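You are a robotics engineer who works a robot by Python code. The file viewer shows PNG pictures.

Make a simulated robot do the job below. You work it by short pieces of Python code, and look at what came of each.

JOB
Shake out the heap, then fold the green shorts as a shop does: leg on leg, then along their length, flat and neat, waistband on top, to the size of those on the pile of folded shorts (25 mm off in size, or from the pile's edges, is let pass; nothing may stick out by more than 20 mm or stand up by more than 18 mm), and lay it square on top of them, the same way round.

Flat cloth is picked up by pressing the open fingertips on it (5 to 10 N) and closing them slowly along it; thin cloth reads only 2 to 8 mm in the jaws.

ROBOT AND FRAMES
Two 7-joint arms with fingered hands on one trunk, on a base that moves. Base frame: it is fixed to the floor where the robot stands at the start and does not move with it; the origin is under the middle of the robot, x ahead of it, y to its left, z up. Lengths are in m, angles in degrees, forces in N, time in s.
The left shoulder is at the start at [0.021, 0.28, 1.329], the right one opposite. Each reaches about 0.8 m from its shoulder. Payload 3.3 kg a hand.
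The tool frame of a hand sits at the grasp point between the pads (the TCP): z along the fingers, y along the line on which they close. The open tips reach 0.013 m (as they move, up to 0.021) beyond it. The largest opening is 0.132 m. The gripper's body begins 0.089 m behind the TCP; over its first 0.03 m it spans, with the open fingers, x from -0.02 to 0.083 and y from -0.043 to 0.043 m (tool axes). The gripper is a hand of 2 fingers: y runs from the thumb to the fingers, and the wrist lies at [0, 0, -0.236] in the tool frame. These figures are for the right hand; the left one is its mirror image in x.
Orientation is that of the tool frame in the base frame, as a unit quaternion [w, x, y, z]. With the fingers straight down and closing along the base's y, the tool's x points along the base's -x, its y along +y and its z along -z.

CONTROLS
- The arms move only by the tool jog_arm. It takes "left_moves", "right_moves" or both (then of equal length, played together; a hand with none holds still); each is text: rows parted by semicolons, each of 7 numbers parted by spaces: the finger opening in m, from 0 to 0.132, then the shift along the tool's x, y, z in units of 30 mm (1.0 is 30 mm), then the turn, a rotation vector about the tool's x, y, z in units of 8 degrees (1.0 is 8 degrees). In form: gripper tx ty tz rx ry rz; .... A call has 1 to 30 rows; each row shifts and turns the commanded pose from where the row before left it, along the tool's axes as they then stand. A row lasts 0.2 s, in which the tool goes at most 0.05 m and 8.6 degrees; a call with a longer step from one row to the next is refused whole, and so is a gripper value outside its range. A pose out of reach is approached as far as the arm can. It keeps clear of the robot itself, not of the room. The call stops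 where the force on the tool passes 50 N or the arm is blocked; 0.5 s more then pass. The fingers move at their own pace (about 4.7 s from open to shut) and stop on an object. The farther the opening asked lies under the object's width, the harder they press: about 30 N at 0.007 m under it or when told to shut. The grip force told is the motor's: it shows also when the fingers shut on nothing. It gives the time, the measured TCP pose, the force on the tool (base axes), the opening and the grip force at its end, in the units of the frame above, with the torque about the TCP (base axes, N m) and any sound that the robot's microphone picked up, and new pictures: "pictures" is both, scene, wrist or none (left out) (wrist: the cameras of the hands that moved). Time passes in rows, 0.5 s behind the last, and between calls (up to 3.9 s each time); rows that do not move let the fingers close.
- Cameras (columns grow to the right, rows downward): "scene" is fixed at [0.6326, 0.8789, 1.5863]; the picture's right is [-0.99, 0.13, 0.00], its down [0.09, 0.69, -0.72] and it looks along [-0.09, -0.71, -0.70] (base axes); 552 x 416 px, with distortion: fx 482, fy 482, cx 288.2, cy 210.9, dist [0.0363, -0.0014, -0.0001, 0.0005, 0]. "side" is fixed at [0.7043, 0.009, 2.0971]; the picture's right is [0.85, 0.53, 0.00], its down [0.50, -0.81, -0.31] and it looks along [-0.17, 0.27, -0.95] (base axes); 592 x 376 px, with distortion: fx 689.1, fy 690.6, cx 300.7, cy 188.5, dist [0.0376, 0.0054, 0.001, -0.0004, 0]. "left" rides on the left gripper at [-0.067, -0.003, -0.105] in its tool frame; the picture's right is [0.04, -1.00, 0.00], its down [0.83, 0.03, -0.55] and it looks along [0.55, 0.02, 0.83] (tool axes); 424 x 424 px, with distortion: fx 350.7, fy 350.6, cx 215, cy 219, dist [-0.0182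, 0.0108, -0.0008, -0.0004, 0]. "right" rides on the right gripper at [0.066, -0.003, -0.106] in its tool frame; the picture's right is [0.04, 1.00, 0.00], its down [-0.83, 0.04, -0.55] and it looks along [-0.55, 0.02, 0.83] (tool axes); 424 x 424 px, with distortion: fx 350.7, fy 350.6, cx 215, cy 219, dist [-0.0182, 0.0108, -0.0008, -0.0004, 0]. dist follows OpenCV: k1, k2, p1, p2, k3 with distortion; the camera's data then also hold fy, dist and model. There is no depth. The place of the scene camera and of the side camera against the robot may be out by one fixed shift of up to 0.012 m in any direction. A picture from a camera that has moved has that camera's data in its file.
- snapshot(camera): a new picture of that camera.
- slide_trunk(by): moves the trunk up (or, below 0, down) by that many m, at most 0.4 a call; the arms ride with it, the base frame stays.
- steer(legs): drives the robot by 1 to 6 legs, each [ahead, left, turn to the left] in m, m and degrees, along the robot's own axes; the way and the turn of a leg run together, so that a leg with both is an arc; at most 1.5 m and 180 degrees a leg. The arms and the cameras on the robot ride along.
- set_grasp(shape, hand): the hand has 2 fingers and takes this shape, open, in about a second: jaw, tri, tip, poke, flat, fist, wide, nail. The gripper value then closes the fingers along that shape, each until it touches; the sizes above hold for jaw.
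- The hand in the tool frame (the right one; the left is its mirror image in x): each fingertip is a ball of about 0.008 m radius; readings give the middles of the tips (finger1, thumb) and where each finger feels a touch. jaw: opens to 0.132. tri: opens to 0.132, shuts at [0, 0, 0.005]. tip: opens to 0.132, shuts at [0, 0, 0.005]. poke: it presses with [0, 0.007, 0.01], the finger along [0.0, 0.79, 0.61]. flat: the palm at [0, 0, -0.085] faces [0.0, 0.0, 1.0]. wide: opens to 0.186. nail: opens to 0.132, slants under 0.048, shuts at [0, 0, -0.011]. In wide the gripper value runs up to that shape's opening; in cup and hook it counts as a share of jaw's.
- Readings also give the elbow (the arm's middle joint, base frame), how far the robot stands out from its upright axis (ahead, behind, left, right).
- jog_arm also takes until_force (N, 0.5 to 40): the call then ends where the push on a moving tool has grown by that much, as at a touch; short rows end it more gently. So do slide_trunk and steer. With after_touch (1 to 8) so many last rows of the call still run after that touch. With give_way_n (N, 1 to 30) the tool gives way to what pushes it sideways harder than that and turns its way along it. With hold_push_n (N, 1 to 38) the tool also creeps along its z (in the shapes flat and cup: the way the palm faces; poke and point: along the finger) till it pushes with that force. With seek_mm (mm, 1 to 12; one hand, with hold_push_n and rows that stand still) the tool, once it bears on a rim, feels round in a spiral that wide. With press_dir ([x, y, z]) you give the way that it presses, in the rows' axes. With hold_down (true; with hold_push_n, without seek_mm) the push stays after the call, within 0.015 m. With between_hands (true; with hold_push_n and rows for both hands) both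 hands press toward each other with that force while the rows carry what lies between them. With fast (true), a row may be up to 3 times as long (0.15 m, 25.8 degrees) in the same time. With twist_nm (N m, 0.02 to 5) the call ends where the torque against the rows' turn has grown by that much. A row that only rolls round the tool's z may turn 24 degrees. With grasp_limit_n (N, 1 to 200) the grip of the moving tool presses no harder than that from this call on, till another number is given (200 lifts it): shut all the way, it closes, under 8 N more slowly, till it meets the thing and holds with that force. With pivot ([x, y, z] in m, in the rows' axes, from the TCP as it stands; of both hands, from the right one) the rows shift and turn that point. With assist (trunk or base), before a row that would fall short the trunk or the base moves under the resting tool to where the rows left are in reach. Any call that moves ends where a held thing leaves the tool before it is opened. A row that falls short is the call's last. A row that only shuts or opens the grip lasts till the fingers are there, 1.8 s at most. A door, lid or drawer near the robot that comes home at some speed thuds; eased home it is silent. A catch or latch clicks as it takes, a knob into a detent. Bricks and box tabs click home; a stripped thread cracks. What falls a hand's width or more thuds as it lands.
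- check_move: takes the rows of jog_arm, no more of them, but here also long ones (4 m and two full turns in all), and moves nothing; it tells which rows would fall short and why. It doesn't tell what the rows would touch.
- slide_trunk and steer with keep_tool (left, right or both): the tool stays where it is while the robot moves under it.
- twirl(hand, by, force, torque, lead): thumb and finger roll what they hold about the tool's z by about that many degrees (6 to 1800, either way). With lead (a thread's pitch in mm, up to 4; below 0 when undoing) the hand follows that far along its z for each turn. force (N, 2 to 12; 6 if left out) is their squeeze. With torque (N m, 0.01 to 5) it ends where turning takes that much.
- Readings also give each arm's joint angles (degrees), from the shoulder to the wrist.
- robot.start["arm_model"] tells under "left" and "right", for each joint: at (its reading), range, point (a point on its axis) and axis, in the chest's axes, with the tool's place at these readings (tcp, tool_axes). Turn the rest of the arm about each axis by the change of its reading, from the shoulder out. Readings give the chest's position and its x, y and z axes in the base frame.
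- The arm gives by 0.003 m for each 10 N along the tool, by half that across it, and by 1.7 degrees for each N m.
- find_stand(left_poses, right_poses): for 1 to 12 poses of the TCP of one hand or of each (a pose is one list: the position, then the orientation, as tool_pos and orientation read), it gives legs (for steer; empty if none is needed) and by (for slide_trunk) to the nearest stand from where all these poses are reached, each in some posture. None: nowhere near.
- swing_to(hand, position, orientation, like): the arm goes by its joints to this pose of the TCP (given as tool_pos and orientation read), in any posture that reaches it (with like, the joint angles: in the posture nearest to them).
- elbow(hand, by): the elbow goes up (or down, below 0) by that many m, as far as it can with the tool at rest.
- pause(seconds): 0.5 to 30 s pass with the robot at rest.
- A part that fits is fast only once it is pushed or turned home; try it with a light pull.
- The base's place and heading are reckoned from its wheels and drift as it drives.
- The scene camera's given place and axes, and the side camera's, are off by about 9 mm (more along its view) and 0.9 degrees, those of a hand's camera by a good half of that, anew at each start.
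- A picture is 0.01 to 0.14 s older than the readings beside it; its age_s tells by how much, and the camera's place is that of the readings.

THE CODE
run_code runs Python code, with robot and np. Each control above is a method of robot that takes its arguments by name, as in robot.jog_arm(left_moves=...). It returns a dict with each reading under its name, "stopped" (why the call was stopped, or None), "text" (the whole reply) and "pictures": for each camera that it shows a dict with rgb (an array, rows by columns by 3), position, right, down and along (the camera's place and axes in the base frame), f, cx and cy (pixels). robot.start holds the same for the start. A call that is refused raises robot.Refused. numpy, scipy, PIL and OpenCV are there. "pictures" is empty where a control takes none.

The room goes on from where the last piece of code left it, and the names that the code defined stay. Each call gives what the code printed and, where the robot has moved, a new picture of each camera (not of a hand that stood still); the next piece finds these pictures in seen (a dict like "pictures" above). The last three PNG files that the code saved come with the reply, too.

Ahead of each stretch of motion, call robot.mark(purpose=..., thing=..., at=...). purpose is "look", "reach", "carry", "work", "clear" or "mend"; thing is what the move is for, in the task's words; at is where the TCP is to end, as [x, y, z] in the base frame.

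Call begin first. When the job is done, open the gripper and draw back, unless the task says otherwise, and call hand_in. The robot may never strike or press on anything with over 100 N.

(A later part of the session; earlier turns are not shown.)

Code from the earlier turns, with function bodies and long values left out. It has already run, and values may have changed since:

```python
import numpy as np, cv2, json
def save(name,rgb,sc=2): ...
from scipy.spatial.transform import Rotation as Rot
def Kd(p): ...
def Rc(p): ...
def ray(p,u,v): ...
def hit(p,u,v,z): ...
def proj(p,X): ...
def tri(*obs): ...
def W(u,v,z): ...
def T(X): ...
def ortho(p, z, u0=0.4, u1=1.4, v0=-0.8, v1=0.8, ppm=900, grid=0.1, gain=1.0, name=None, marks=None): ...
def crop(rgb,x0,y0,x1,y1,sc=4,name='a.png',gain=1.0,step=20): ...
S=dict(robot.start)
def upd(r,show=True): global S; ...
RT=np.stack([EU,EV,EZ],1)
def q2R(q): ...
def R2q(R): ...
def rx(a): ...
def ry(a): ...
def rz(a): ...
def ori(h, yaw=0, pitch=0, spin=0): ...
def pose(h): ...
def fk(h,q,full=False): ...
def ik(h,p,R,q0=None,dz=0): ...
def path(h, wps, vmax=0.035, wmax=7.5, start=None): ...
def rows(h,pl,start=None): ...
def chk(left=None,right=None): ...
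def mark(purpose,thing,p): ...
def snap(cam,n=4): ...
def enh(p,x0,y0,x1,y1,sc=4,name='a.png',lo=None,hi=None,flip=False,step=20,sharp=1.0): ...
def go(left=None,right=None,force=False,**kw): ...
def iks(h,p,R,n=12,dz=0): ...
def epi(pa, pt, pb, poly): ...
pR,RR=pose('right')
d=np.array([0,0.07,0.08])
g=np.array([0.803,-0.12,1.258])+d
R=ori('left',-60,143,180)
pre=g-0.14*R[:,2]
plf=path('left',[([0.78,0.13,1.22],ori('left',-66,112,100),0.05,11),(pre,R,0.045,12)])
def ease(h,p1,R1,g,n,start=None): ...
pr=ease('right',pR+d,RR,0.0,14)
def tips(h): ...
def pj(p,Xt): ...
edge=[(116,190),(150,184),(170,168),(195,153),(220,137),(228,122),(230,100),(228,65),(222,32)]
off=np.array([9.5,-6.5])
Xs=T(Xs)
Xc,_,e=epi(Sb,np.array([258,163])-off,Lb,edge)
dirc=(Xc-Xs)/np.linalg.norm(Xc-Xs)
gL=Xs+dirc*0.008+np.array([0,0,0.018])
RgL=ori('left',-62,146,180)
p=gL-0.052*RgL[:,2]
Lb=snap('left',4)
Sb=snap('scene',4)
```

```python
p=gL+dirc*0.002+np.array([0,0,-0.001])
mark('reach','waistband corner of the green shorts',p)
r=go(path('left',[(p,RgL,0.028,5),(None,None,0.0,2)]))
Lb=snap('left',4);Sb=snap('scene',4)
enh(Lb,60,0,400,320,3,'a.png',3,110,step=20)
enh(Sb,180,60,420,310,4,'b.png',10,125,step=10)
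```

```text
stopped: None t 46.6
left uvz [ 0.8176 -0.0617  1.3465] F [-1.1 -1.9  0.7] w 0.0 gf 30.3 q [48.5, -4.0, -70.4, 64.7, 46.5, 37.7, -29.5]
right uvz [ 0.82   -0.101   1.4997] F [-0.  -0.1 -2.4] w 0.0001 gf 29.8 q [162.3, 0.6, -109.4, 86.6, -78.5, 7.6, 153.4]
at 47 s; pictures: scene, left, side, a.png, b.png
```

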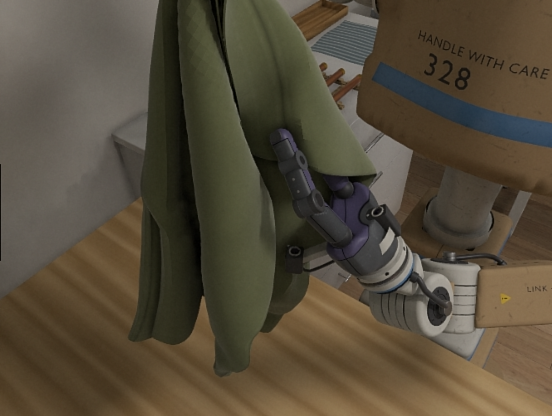

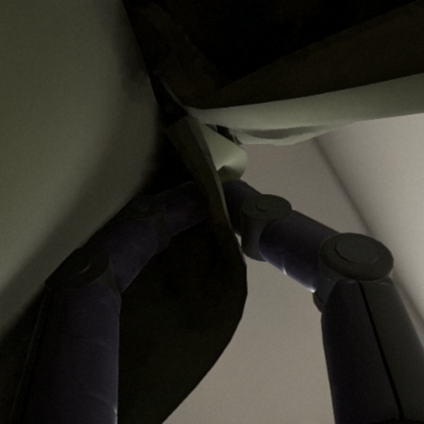

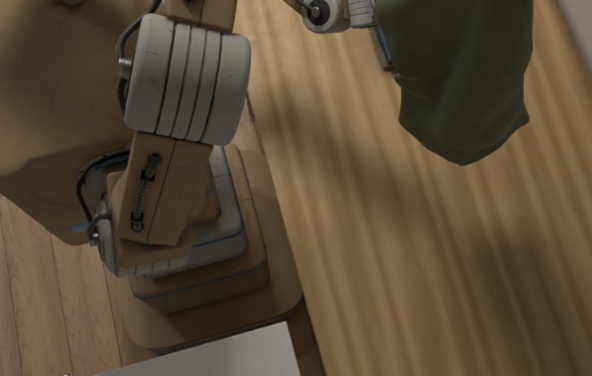

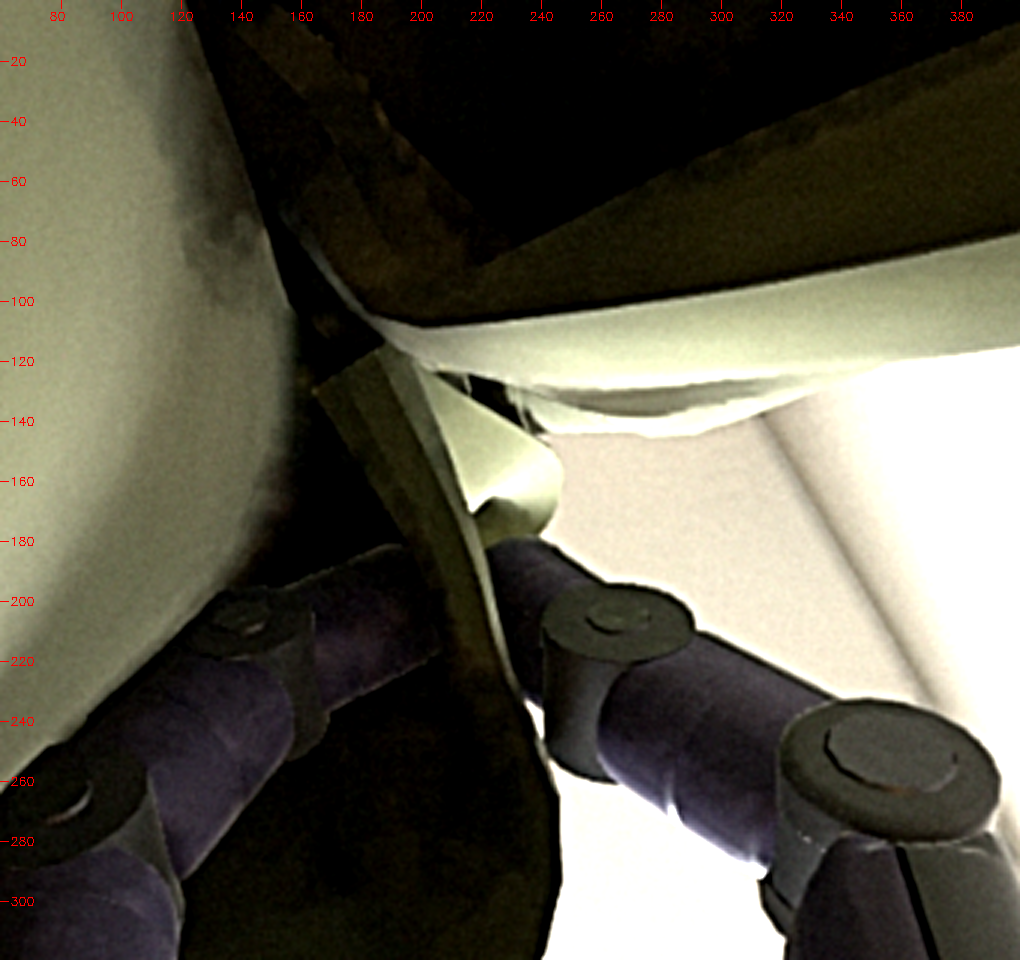

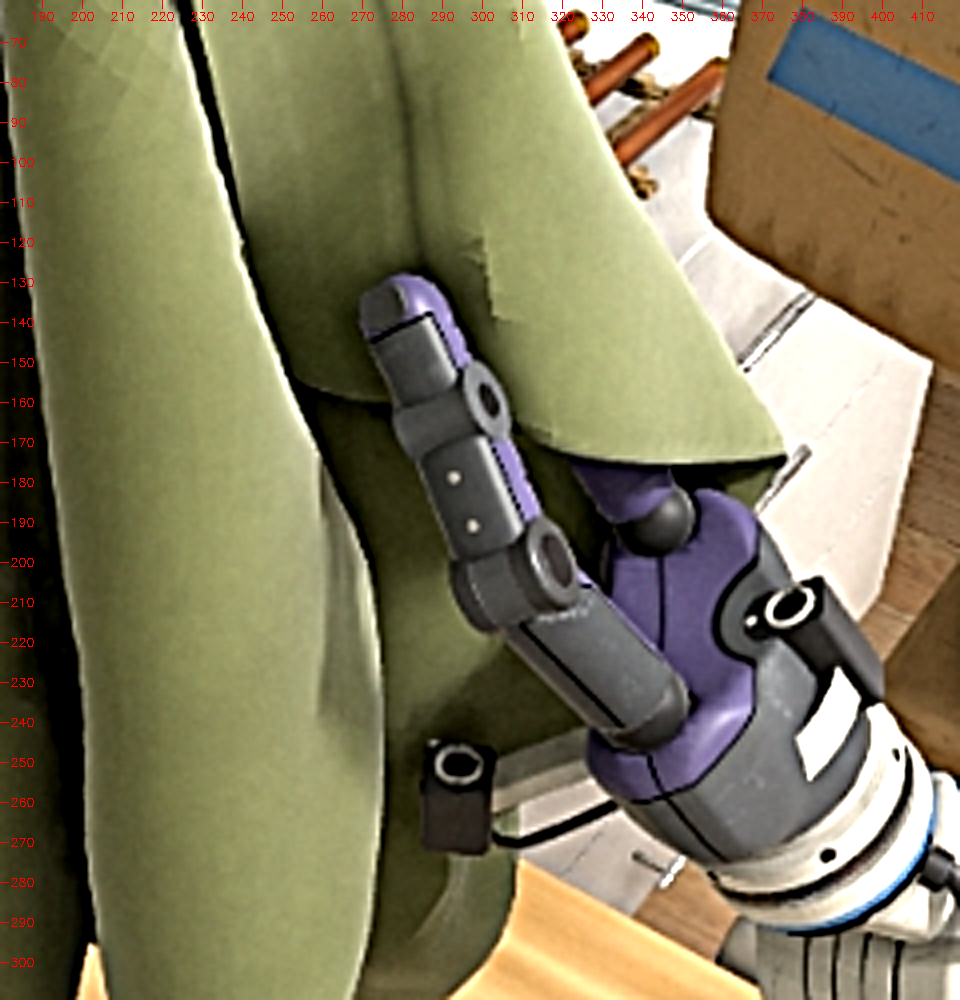

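```python
pR,RR=pose('right')
plf=path('left',[([0.80,-0.02,1.385],ori('left',-60,122,160),0.0,5),([0.80,-0.01,1.45],ori('left',-52,95,122),0.0,7),([0.80,-0.02,1.51],ori('left',-42,74,90),0.0,7)])
pr=path('right',[([0.82,-0.135,1.475],ori('right',-4,65,115),0.0,5),([0.82,-0.16,1.45],ori('right',6,65,115),0.0,7),([0.82,-0.155,1.44],ori('right',18,65,115),0.0,7)])
print([round(float(np.linalg.norm(a[0]-b[0])),3) for a,b in zip(plf,pr)])
chk(plf,pr)
```

```text
[0.151, 0.146, 0.144, 0.144, 0.147, 0.144, 0.142, 0.141, 0.142, 0.144, 0.147, 0.151, 0.15, 0.148, 0.148, 0.148, 0.149, 0.151, 0.153]
every row is in reach
left fingertips at the last pose, as now bent (base frame): [[0.559, 0.574, 1.498], [0.563, 0.575, 1.513]]
right fingertips at the last pose, as now bent (base frame): [[0.669, 0.51, 1.449], [0.672, 0.499, 1.435]]
at 47 s; pictures: scene, side
```

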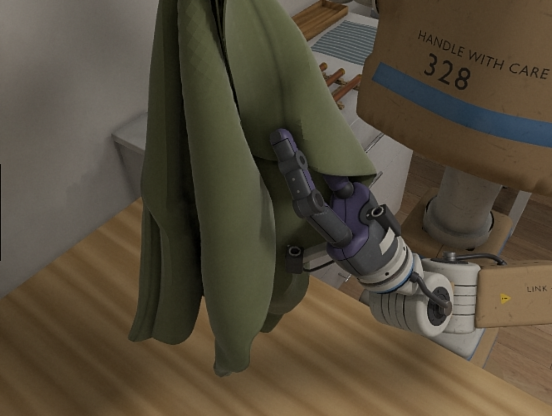

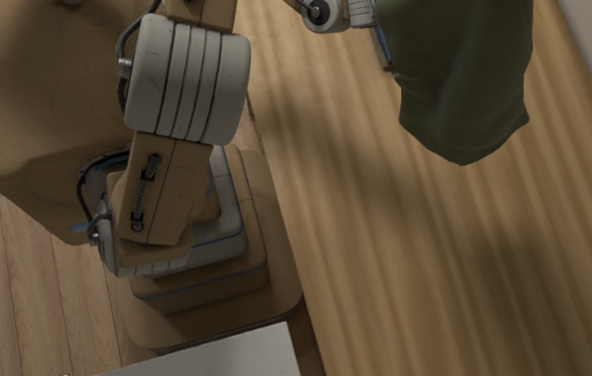

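```python
mark('work','raise the waistband corner of the green shorts',plf[-1][0])
r=go(plf,pr)
```

```text
stopped: None t 51.1
left uvz [ 0.7989 -0.022   1.5088] F [-1.4 -7.4 -4.5] w 0.0 gf 29.6 q [138.9, 20.5, -85.8, 98.7, -50.3, -6.8, -36.0]
right uvz [ 0.8198 -0.1544  1.4415] F [-0.8  5.   2.2] w 0.0001 gf 29.8 q [152.0, 38.1, -103.4, 116.7, -61.3, -4.6, 133.6]
at 51 s; pictures: scene, right, left, side
```

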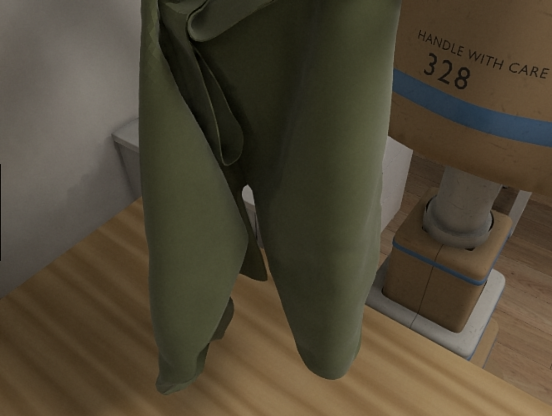

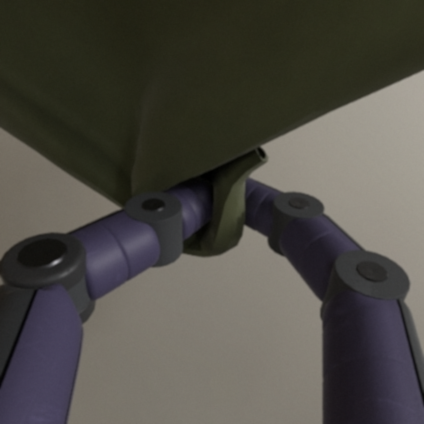

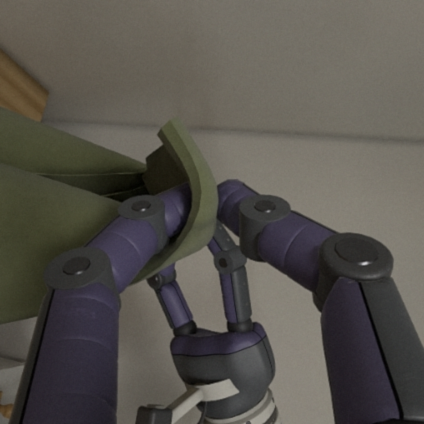

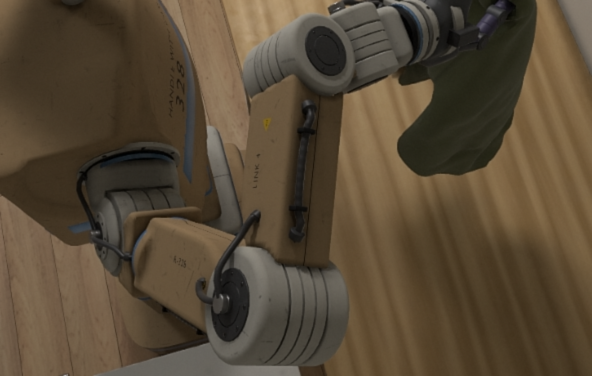

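```python
pR,RR=pose('right')
pv=[0.74,-0.27,1.08]
pr=path('right',[(pR+[0,0.008,0.004],RR,0.04,1),(None,None,0.05,4),(pR-0.05*RR[:,2]+[0,-0.06,-0.01],ori('right',28,65,120),0.06,3),([0.76,-0.29,1.27],ori('right',50,68,150),0.06,7),(pv,ori('right',72,68,180),0.06,7)])
mark('reach','hem corner of the green shorts',pv)
r=go(None,pr)
```

```text
stopped: None t 57.3
left uvz [ 0.7988 -0.0209  1.51  ] F [-2.2 -2.3 -2.1] w 0.0 gf 30.1 q [138.8, 21.0, -85.8, 99.2, -50.2, -7.0, -36.0]
right uvz [ 0.741  -0.2716  1.0797] F [ 0.1 -0.3 -0.1] w 0.0595 gf 0.0 q [93.2, 77.1, -124.3, 100.6, -4.8, 41.9, -29.6]
at 57 s; pictures: scene, right, side
```

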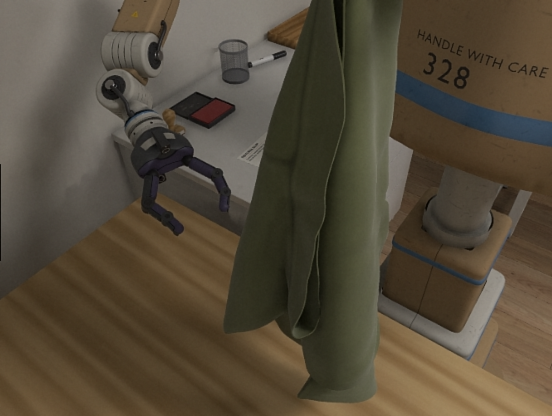

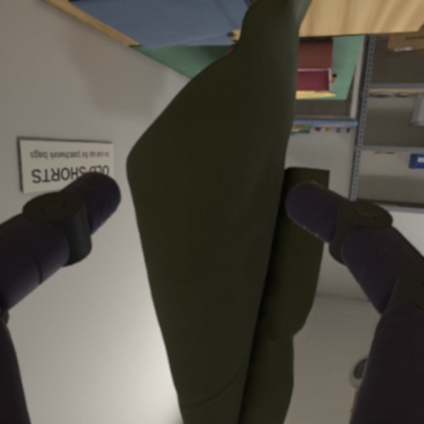

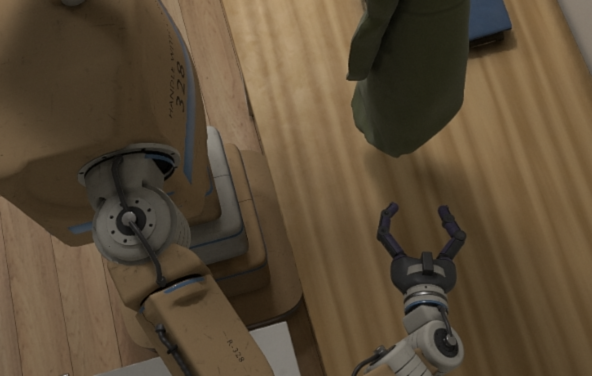

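```python
Rb=snap('right',6);Sb=snap('scene',6);Db=snap('side',6)
enh(Rb,100,0,380,424,2.6,'a.png',8,70,flip=True)
enh(Sb,200,0,420,416,2.6,'b.png',10,125)
enh(Db,320,0,490,170,6,'c.png',5,90,step=10)
```

```text
at 63 s; pictures: a.png, b.png, c.png
```

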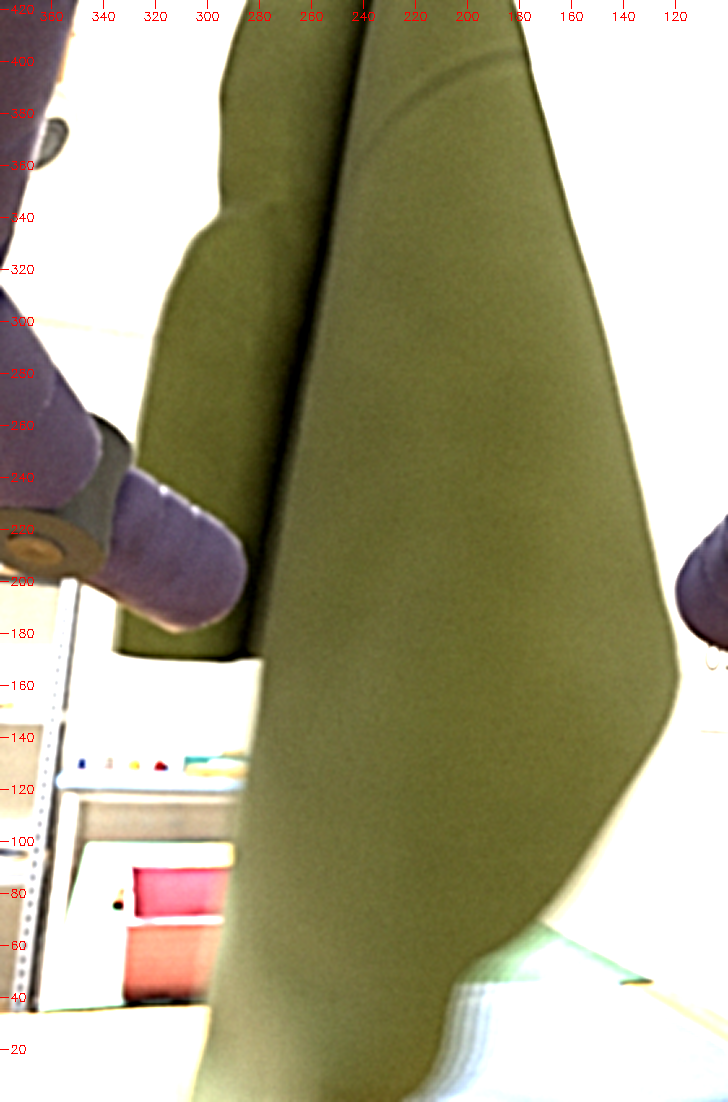

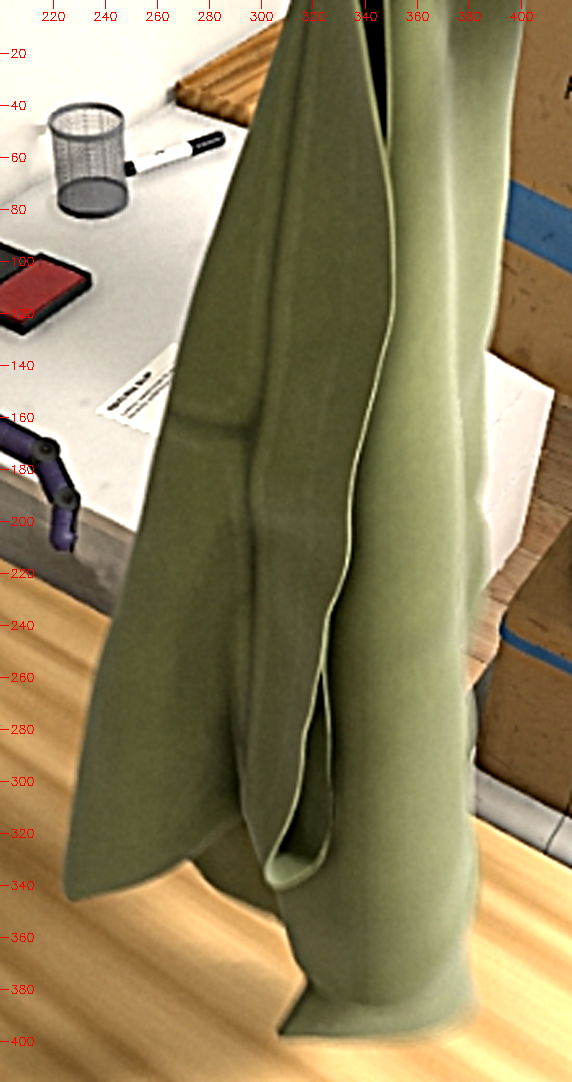

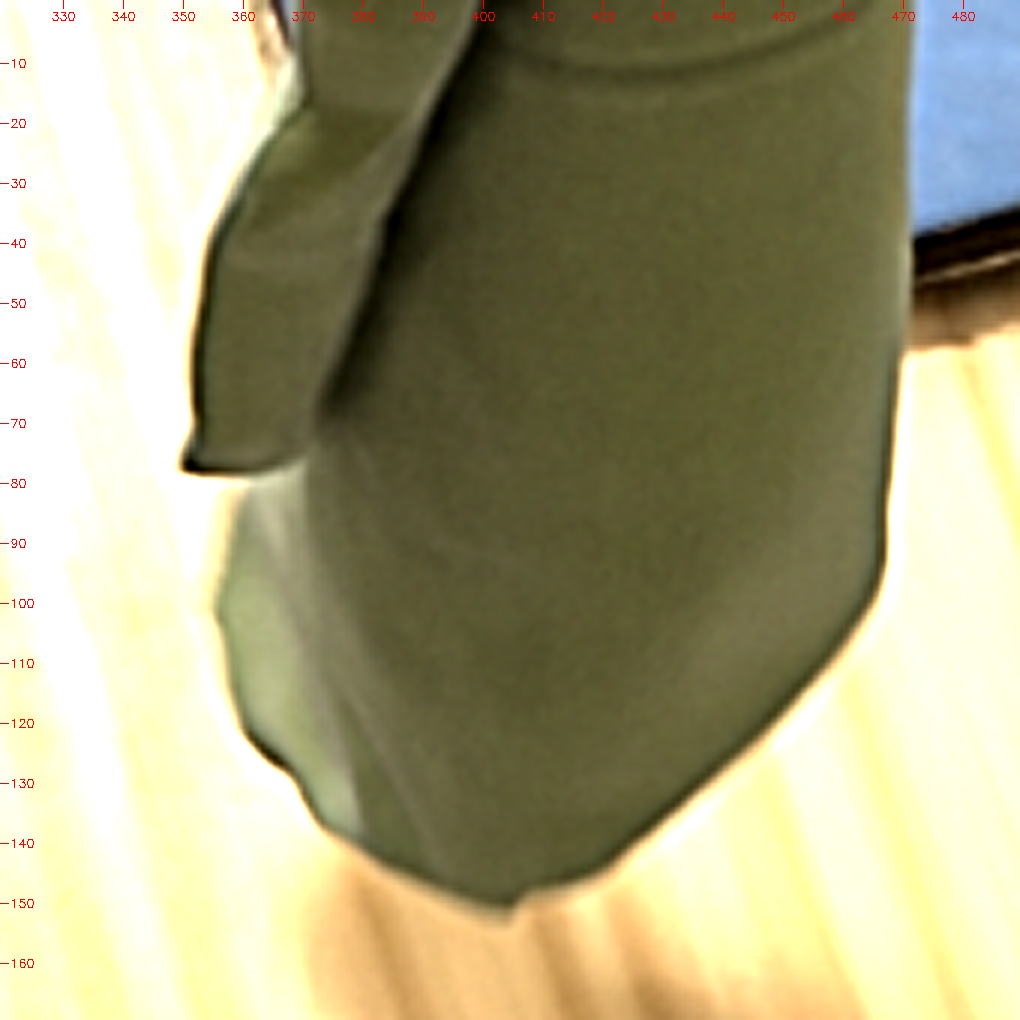

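```python
Rb=snap('right',4);Sb=snap('scene',4);Db=snap('side',4);Lb=snap('left',4)
G=pose('left')[0]
for nm,obs in dict(corner=[(Rb,335,173),(Db,350,77)],notch=[(Rb,295,342),(Db,370,17)],bend=[(Rb,119,163),(Db,467,95)],bend_s=[(Rb,119,163),(Sb,225-9,345+6)],hemgroove=[(Rb,279,170),(Db,371,75)]).items():
    X,e=tri(*obs);print(nm,T(X).round(3),e,'r',np.linalg.norm(T(X)-G).round(3),'scene',(proj(Sb,X)+off).round(0))
for pt in [(305,397),(380,392),(305,340),(378,260),(387,205)]:
    o,rr=ray(Sb,*(np.array(pt)-off));print(pt,[(T(o+rr*d).round(3).tolist(),np.linalg.norm(T(o+rr*d)-G).round(2)) for d in (0.5,0.6,0.7,0.76)])
enh(Sb,260,150,420,416,4,'a.png',15,115,step=10)
enh(Sb,280,0,420,200,5,'b.png',15,115,step=10)
enh(Lb,0,60,300,360,3.3,'c.png',10,110)
```

```text
corner [ 0.7   -0.021  1.077] [0.0036, 0.0036] r 0.444 scene [[367. 274.]]
notch [ 0.718 -0.028  1.261] [0.0008, 0.0008] r 0.262 scene [[370. 173.]]
bend [ 0.882 -0.104  1.074] [0.0042, 0.0042] r 0.452 scene [[229. 345.]]
bend_s [ 0.884 -0.107  1.074] [0.0006, 0.0006] r 0.452 scene [[225. 345.]]
hemgroove [ 0.744 -0.026  1.075] [0.0062, 0.0062] r 0.438 scene [[346. 296.]]
(305, 397) [([0.903, 0.018, 1.131], np.float64(0.4)), ([0.868, -0.004, 1.039], np.float64(0.48)), ([0.834, -0.027, 0.948], np.float64(0.56)), ([0.813, -0.04, 0.894], np.float64(0.62))]
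(380, 392) [([0.861, 0.076, 1.138], np.float64(0.39)), ([0.818, 0.064, 1.048], np.float64(0.47)), ([0.775, 0.053, 0.959], np.float64(0.56)), ([0.749, 0.047, 0.905], np.float64(0.61))]
(305, 340) [([0.865, -0.008, 1.155], np.float64(0.36)), ([0.823, -0.036, 1.068], np.float64(0.44)), ([0.781, -0.064, 0.982], np.float64(0.53)), ([0.755, -0.081, 0.93], np.float64(0.58))]
(378, 260) [([0.772, 0.017, 1.205], np.float64(0.31)), ([0.712, -0.005, 1.129], np.float64(0.39)), ([0.651, -0.028, 1.053], np.float64(0.48)), ([0.615, -0.042, 1.007], np.float64(0.54))]
(387, 205) [([0.734, 0.002, 1.244], np.float64(0.27)), ([0.666, -0.024, 1.176], np.float64(0.36)), ([0.598, -0.049, 1.107], np.float64(0.45)), ([0.557, -0.065, 1.066], np.float64(0.51))]
at 69 s; pictures: a.png, b.png, c.png
```

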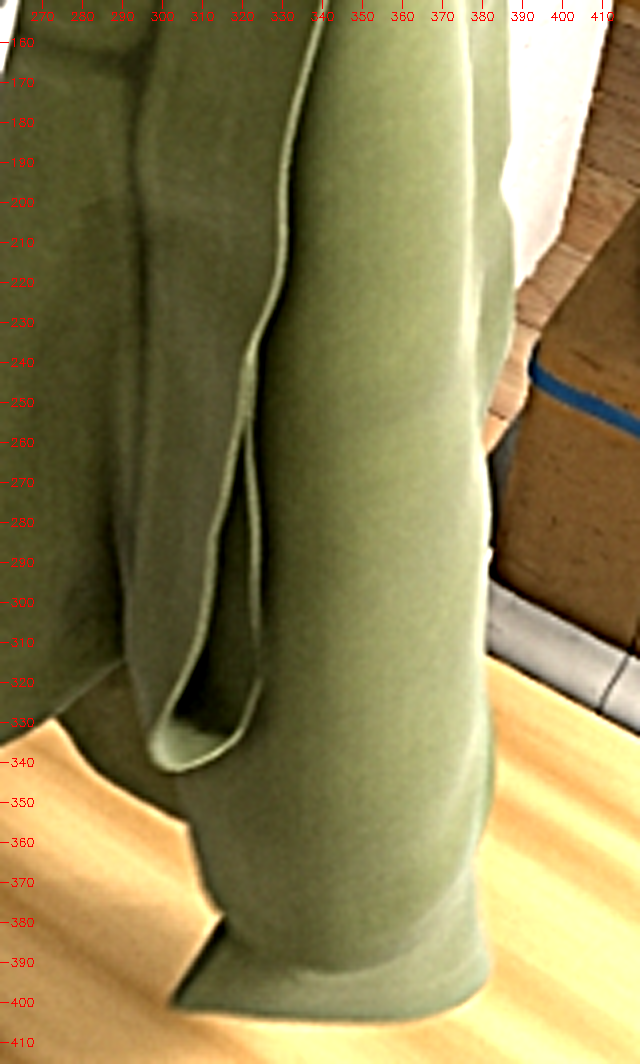

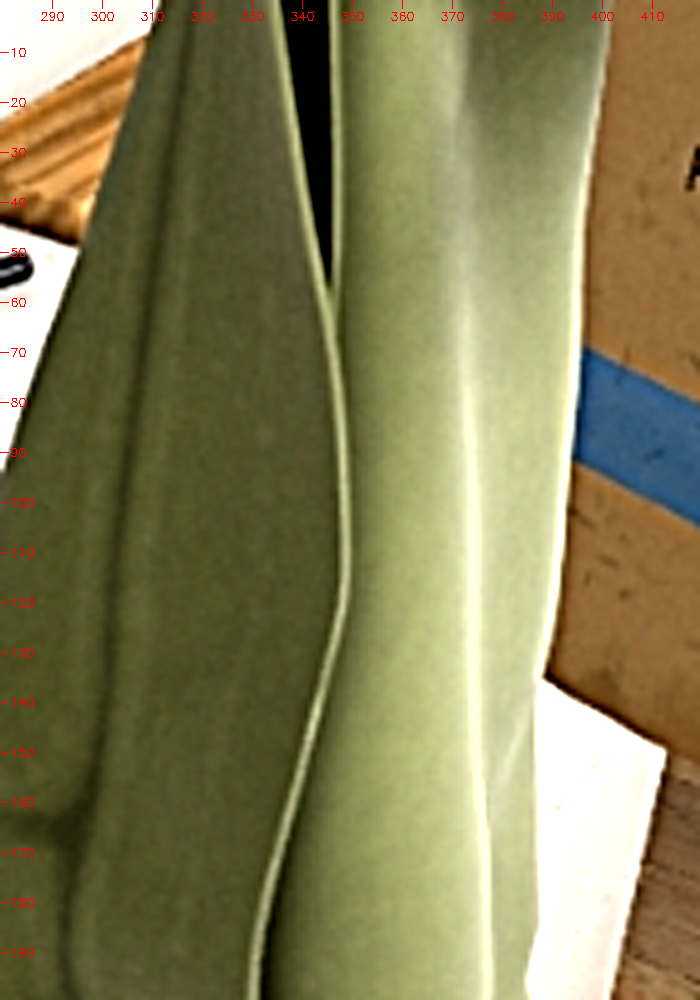

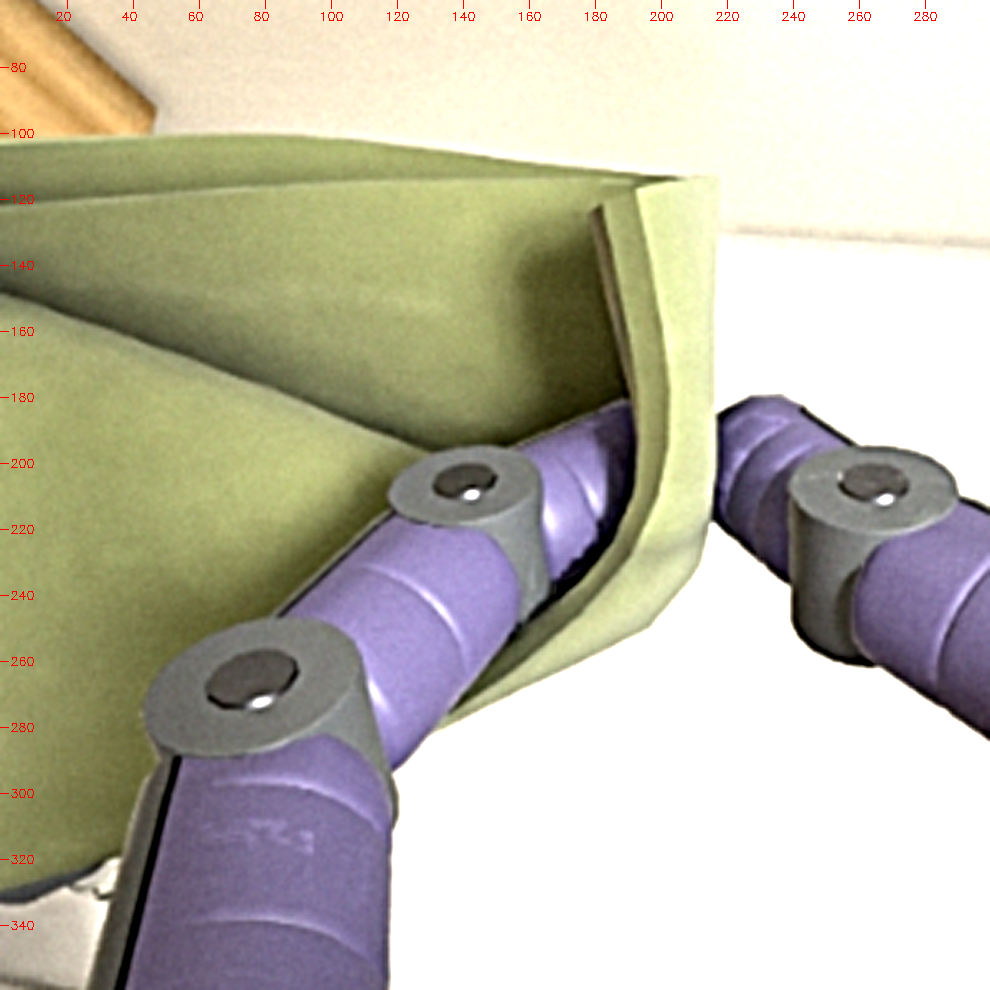

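```python
plf=ease('left',[0.72,-0.03,1.50],ori('left',-97,74,90),0.0,16)
pr=ease('right',[0.765,-0.27,1.06],ori('right',82,72,180),0.045,16)
mark('work','turn the hem corner toward the right hand',[0.72,-0.03,1.50])
r=go(plf,pr)
```

```text
stopped: None t 73.1
left uvz [ 0.7205 -0.0287  1.5   ] F [-0.3 -1.5 -2.8] w 0.0 gf 30.1 q [120.7, 26.2, -80.7, 80.3, -26.9, 48.6, -74.1]
right uvz [ 0.764  -0.2704  1.0596] F [-0.2 -0.2  0.2] w 0.0442 gf 0.0 q [82.4, 63.9, -120.4, 79.0, 4.5, 60.7, -28.2]
at 73 s; pictures: scene, right, left, side
```

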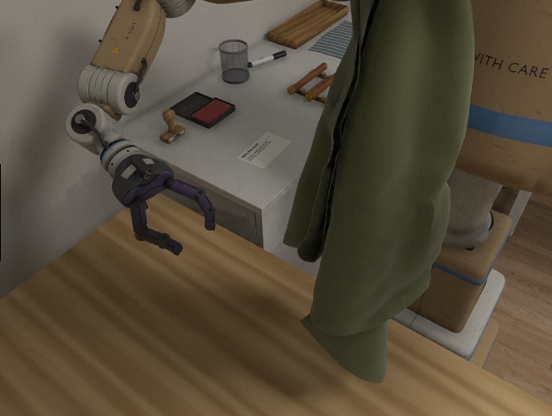

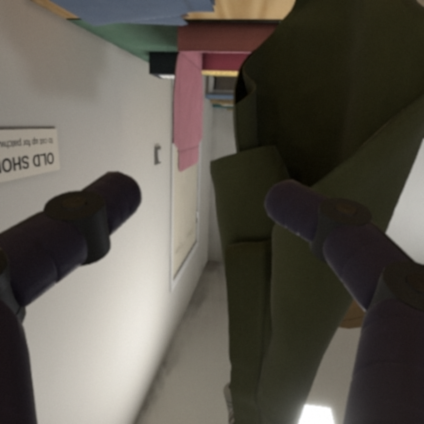

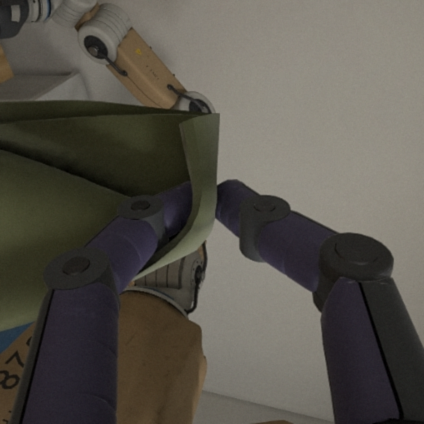

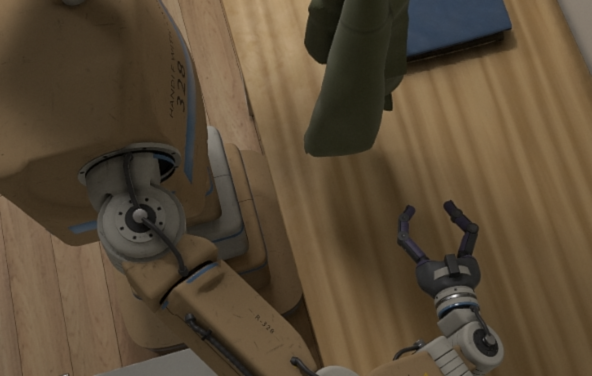

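```python
Rb=snap('right',5);Sb=snap('scene',5);Db=snap('side',5)
enh(Rb,180,0,424,424,2.6,'a.png',5,60,flip=True)
enh(Sb,260,0,490,416,2.6,'b.png',10,115)
enh(Db,280,0,450,170,6,'c.png',5,80,step=10)
```

```text
at 74 s; pictures: a.png, b.png, c.png
```

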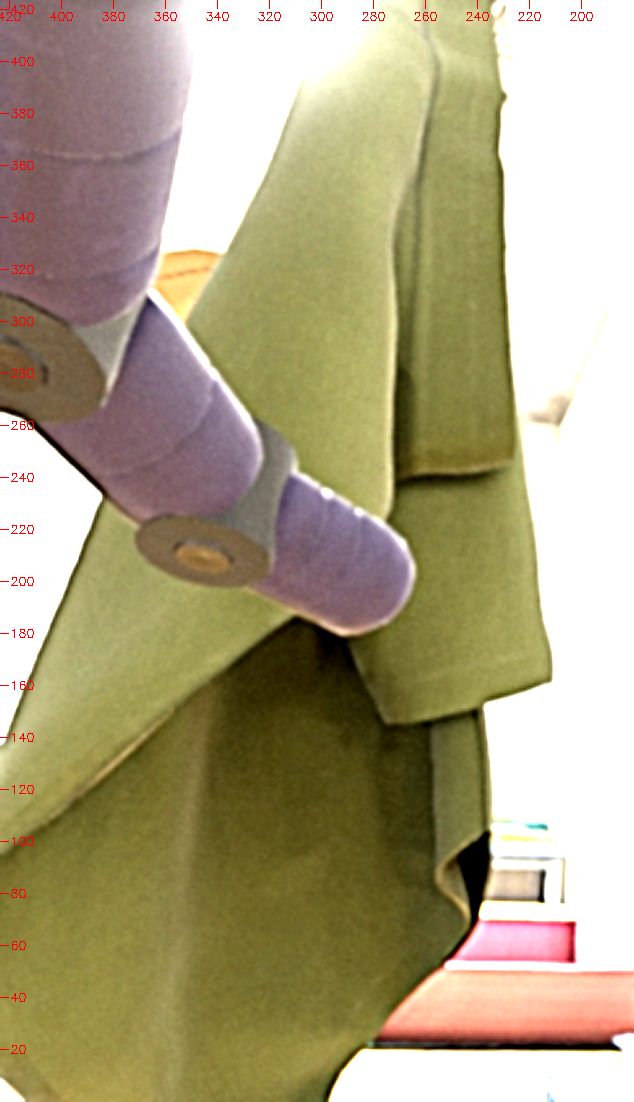

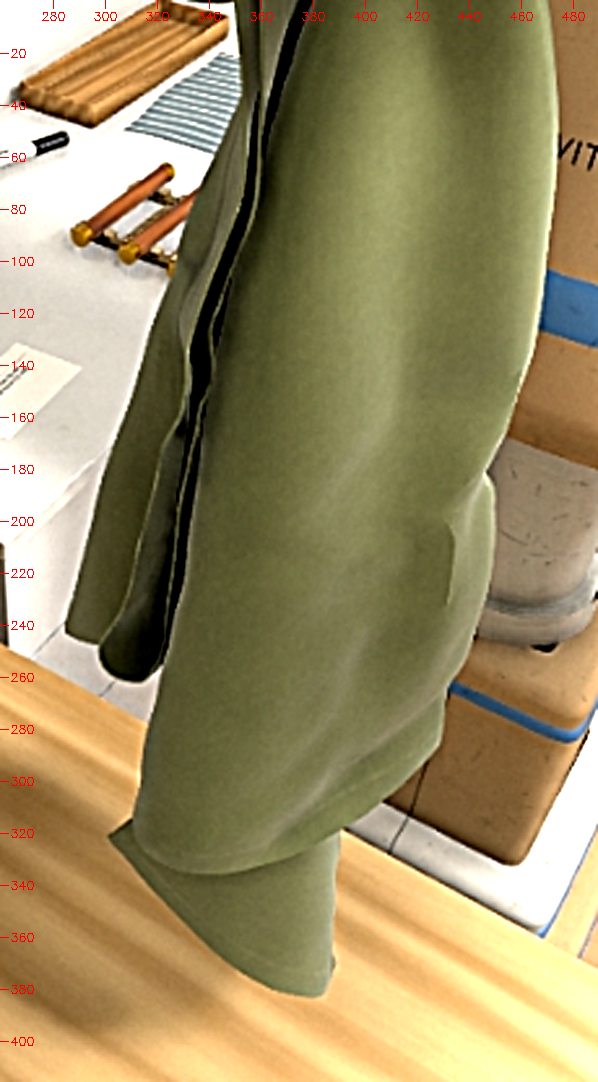

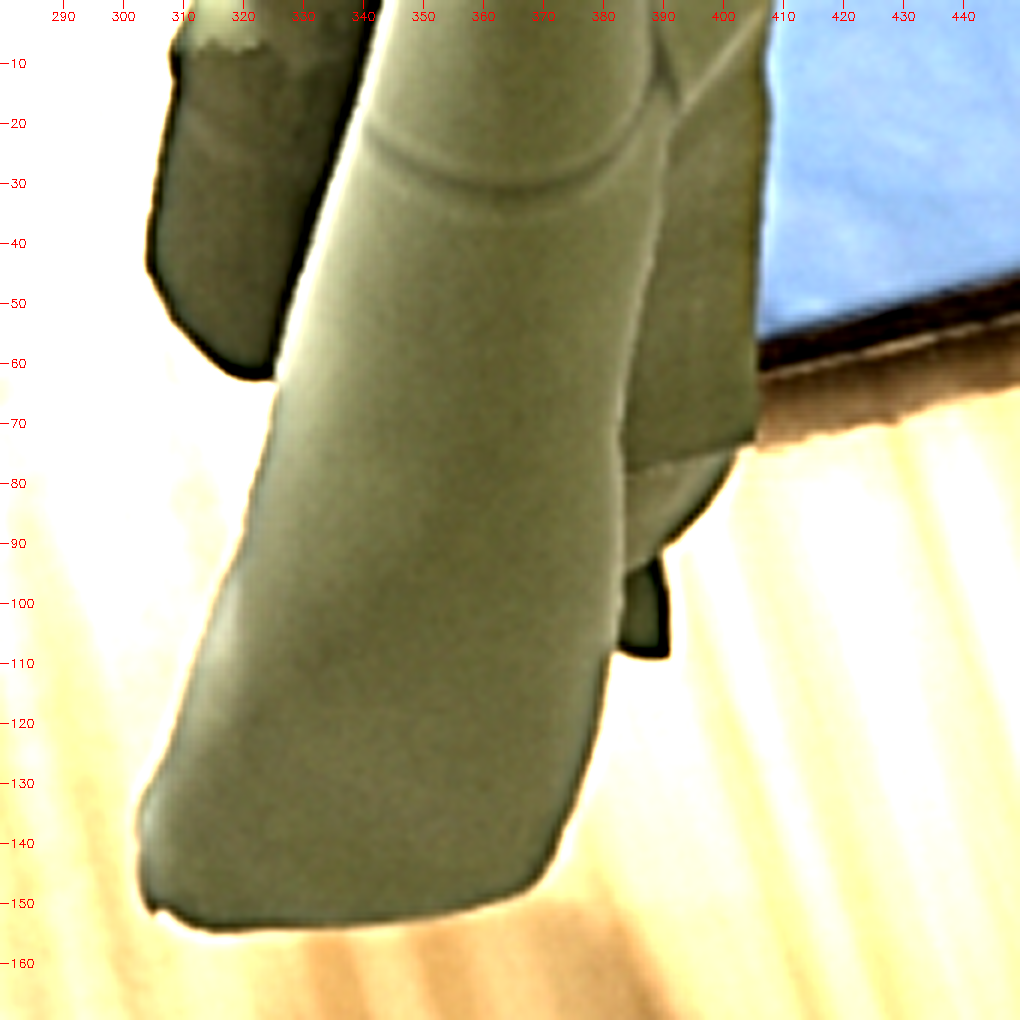

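```python
Rb=snap('right',5);Sb=snap('scene',5);Db=snap('side',5)
enh(Rb,195,40,335,260,5,'a.png',5,50,flip=True,step=10)
enh(Db,360,0,430,125,8,'c.png',5,80,step=10)
G=pose('left')[0]
for nm,obs in dict(hemcurl=[(Rb,212,162),(Db,405,73)],hemcurl_s=[(Rb,212,162),(Sb,*(np.array([320,331])-off))],W2=[(Rb,227,246),(Sb,*(np.array([308,261])-off))],W2side=[(Rb,268,241),(Db,392,18)],I2=[(Rb,255,88),(Db,391,109)],I2s=[(Rb,255,88),(Sb,*(np.array([301,321])-off))],l2=[(Rb,236,104),(Sb,*(np.array([380,382])-off))]).items():
    X,e=tri(*obs);print(nm,T(X).round(3),e,'r',np.linalg.norm(T(X)-G).round(3),'scene',(proj(Sb,X)+off).round(0),'side',proj(Db,X).round(0))
for pt in [(384,78),(395,75.5)]: print(pt,epi(Db,pt,Rb,[(285,143),(274,146),(240,152),(212,162)]))
print(pj(Db,tips('right')),pj(Sb,tips('right')))
```

```text
hemcurl [ 0.797 -0.033  1.067] [0.0012, 0.0012] r 0.44 scene [[319. 326.]] side [[406.  73.]]
hemcurl_s [ 0.8   -0.028  1.067] [0.0013, 0.0013] r 0.44 scene [[321. 330.]] side [[407.  70.]]
W2 [ 0.775 -0.066  1.146] [0.0012, 0.0012] r 0.36 scene [[308. 262.]] side [[406.  70.]]
W2side [0.753 0.013 1.168] [0.0207, 0.0207] r 0.336 scene [[378. 269.]] side [[379.  22.]]
I2 [ 0.765 -0.063  0.999] [0.0062, 0.0062] r 0.504 scene [[312. 325.]] side [[388. 110.]]
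I2s [ 0.762 -0.081  0.998] [0.0045, 0.0045] r 0.507 scene [[303. 318.]] side [[389. 120.]]
l2 [0.784 0.053 1.005] [0.0011, 0.0011] r 0.506 scene [[380. 381.]] side [[379.  49.]]
(384, 78) (array([ 0.7627, -0.0271,  1.0546]), array([247.8, 150.6]), np.float64(0.0001))
(395, 75.5) (array([ 0.7803, -0.0302,  1.0603]), array([229.9, 155.6]), np.float64(0.0001))
[[412.73276218 210.93903182]
 [450.69455006 205.86802555]] [[205.26309853 230.63897704]
 [172.93508323 253.00650475]]
at 74 s; pictures: a.png, c.png
```

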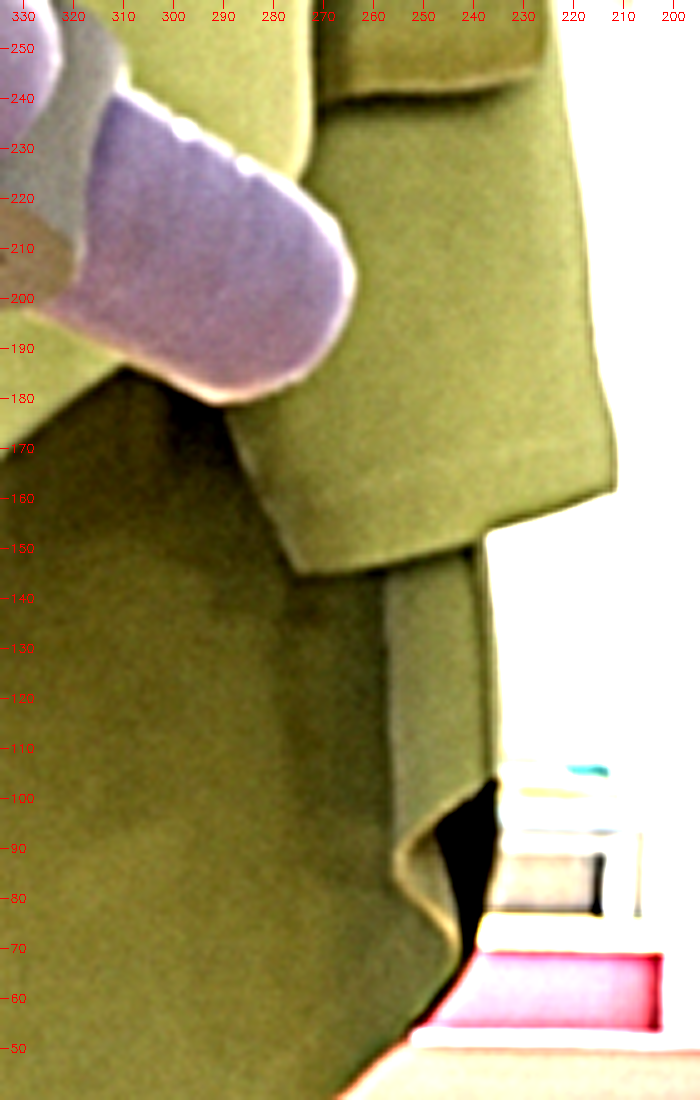

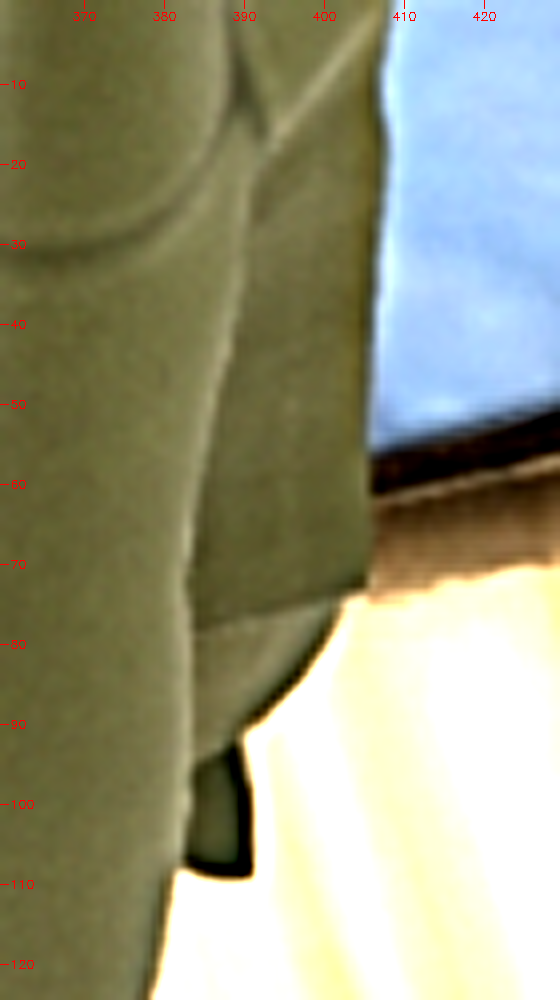

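```python
X,e=tri((Db,391,109),(Sb,*(np.array([301,321])-off)));print('tip',T(X).round(3),e)
pL,RL=pose('left')
for d in ([-0.05,0,0.12],[-0.03,-0.0,0.11],[-0.06,0.02,0.13]):
  d=np.array(d);g=np.array([0.755,-0.026,1.073])+d
  for yaw,pit in [(85,135),(70,135),(85,125)]:
    R=ori('right',yaw,pit,270)
    pre=g-0.05*R[:,2]+[0,0,-0.04]
    pr=path('right',[([0.745,-0.22,1.08],ori('right',yaw,103,225),0.05,8),(pre,R,0.05,9),(g,R,0.05,5)])
    plf=ease('left',pL+d,RL,0.0,12);plf+= [plf[-1]]*10
    print(d,yaw,pit,ik('right',g,R,[40,10,-70,60,30,50,-90]),[l[:170] for l in robot.check_move(left_moves=rows('left',plf),right_moves=rows('right',pr))['text'].split('\n') if 'fingertips' not in l])
```

```text
tip [ 0.771 -0.071  1.013] [0.0052, 0.0052]
[-0.05  0.    0.12] 85 135 (array([  34.,   25.,  -77.,   80.,   43.,   60., -106.]), np.float64(0.0), np.float64(0.0)) ['every row is in reach']
[-0.05  0.    0.12] 70 135 (array([  30.,   27.,  -80.,   90.,   47.,   48., -122.]), np.float64(0.0), np.float64(0.0)) ['every row is in reach']
[-0.05  0.    0.12] 85 125 (array([  40.,   34.,  -83.,   91.,   35.,   51., -113.]), np.float64(0.0), np.float64(0.0)) ['every row is in reach']
[-0.03 -0.    0.11] 85 135 (array([  34.,   20.,  -74.,   72.,   44.,   65., -103.]), np.float64(0.0), np.float64(0.0)) ['every row is in reach']
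[-0.03 -0.    0.11] 70 135 (array([  31.,   24.,  -78.,   82.,   48.,   51., -117.]), np.float64(0.0), np.float64(0.0)) ['every row is in reach']
[-0.03 -0.    0.11] 85 125 (array([  41.,   31.,  -82.,   83.,   37.,   54., -109.]), np.float64(0.0), np.float64(0.0)) ['every row is in reach']
[-0.06  0.02  0.13] 85 135 (array([  35.,   24.,  -80.,   84.,   42.,   56., -111.]), np.float64(0.0), np.float64(0.0)) ['every row is in reach']
[-0.06  0.02  0.13] 70 135 (array([  31.,   26.,  -82.,   93.,   45.,   44., -126.]), np.float64(0.0), np.float64(0.0)) ['every row is in reach']
[-0.06  0.02  0.13] 85 125 (array([  41.,   33.,  -84.,   95.,   33.,   46., -116.]), np.float64(0.0), np.float64(0.0)) ['every row is in reach']
at 74 s; pictures: scene, side
```

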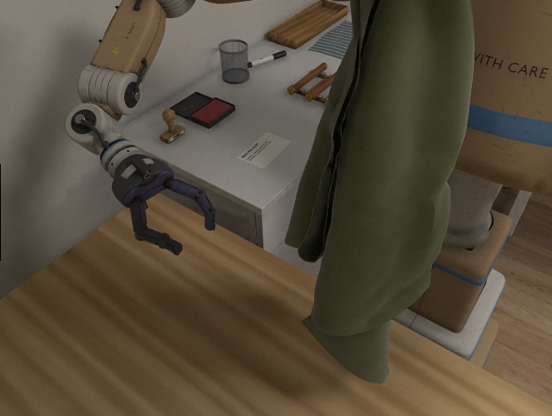

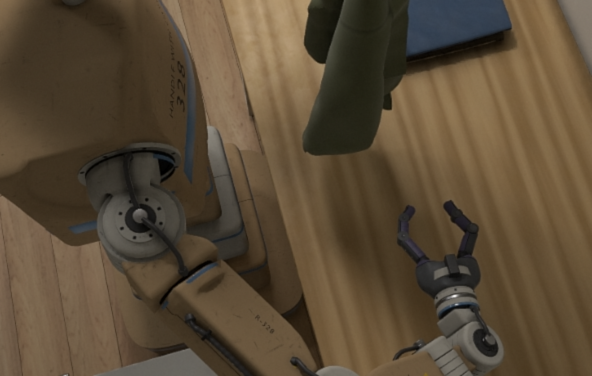

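```python
d=np.array([-0.03,0,0.11]);g=np.array([0.755,-0.026,1.073])+d
R=ori('right',92,132,270)
pre=g-0.125*R[:,2]+[0.02,0,0]
pr=path('right',[([0.76,-0.21,1.08],ori('right',88,103,225),0.05,8),(pre,R,0.05,8)])
plf=ease('left',pL+d,RL,0.0,12)
mark('reach','hem corner of the green shorts',pre)
r=go(plf,pr)
```

```text
stopped: None t 77.9
left uvz [ 0.6905 -0.0266  1.6106] F [-0.3 -1.5 -2.9] w 0.0 gf 29.8 q [134.8, 18.3, -80.7, 60.9, -30.9, 61.2, -68.0]
right uvz [ 0.7474 -0.1186  1.0998] F [ 0.1 -0.1  0.1] w 0.0499 gf 0.1 q [33.4, 10.1, -47.5, 28.8, 32.5, 109.0, -91.5]
at 78 s; pictures: scene, right, left, side
```

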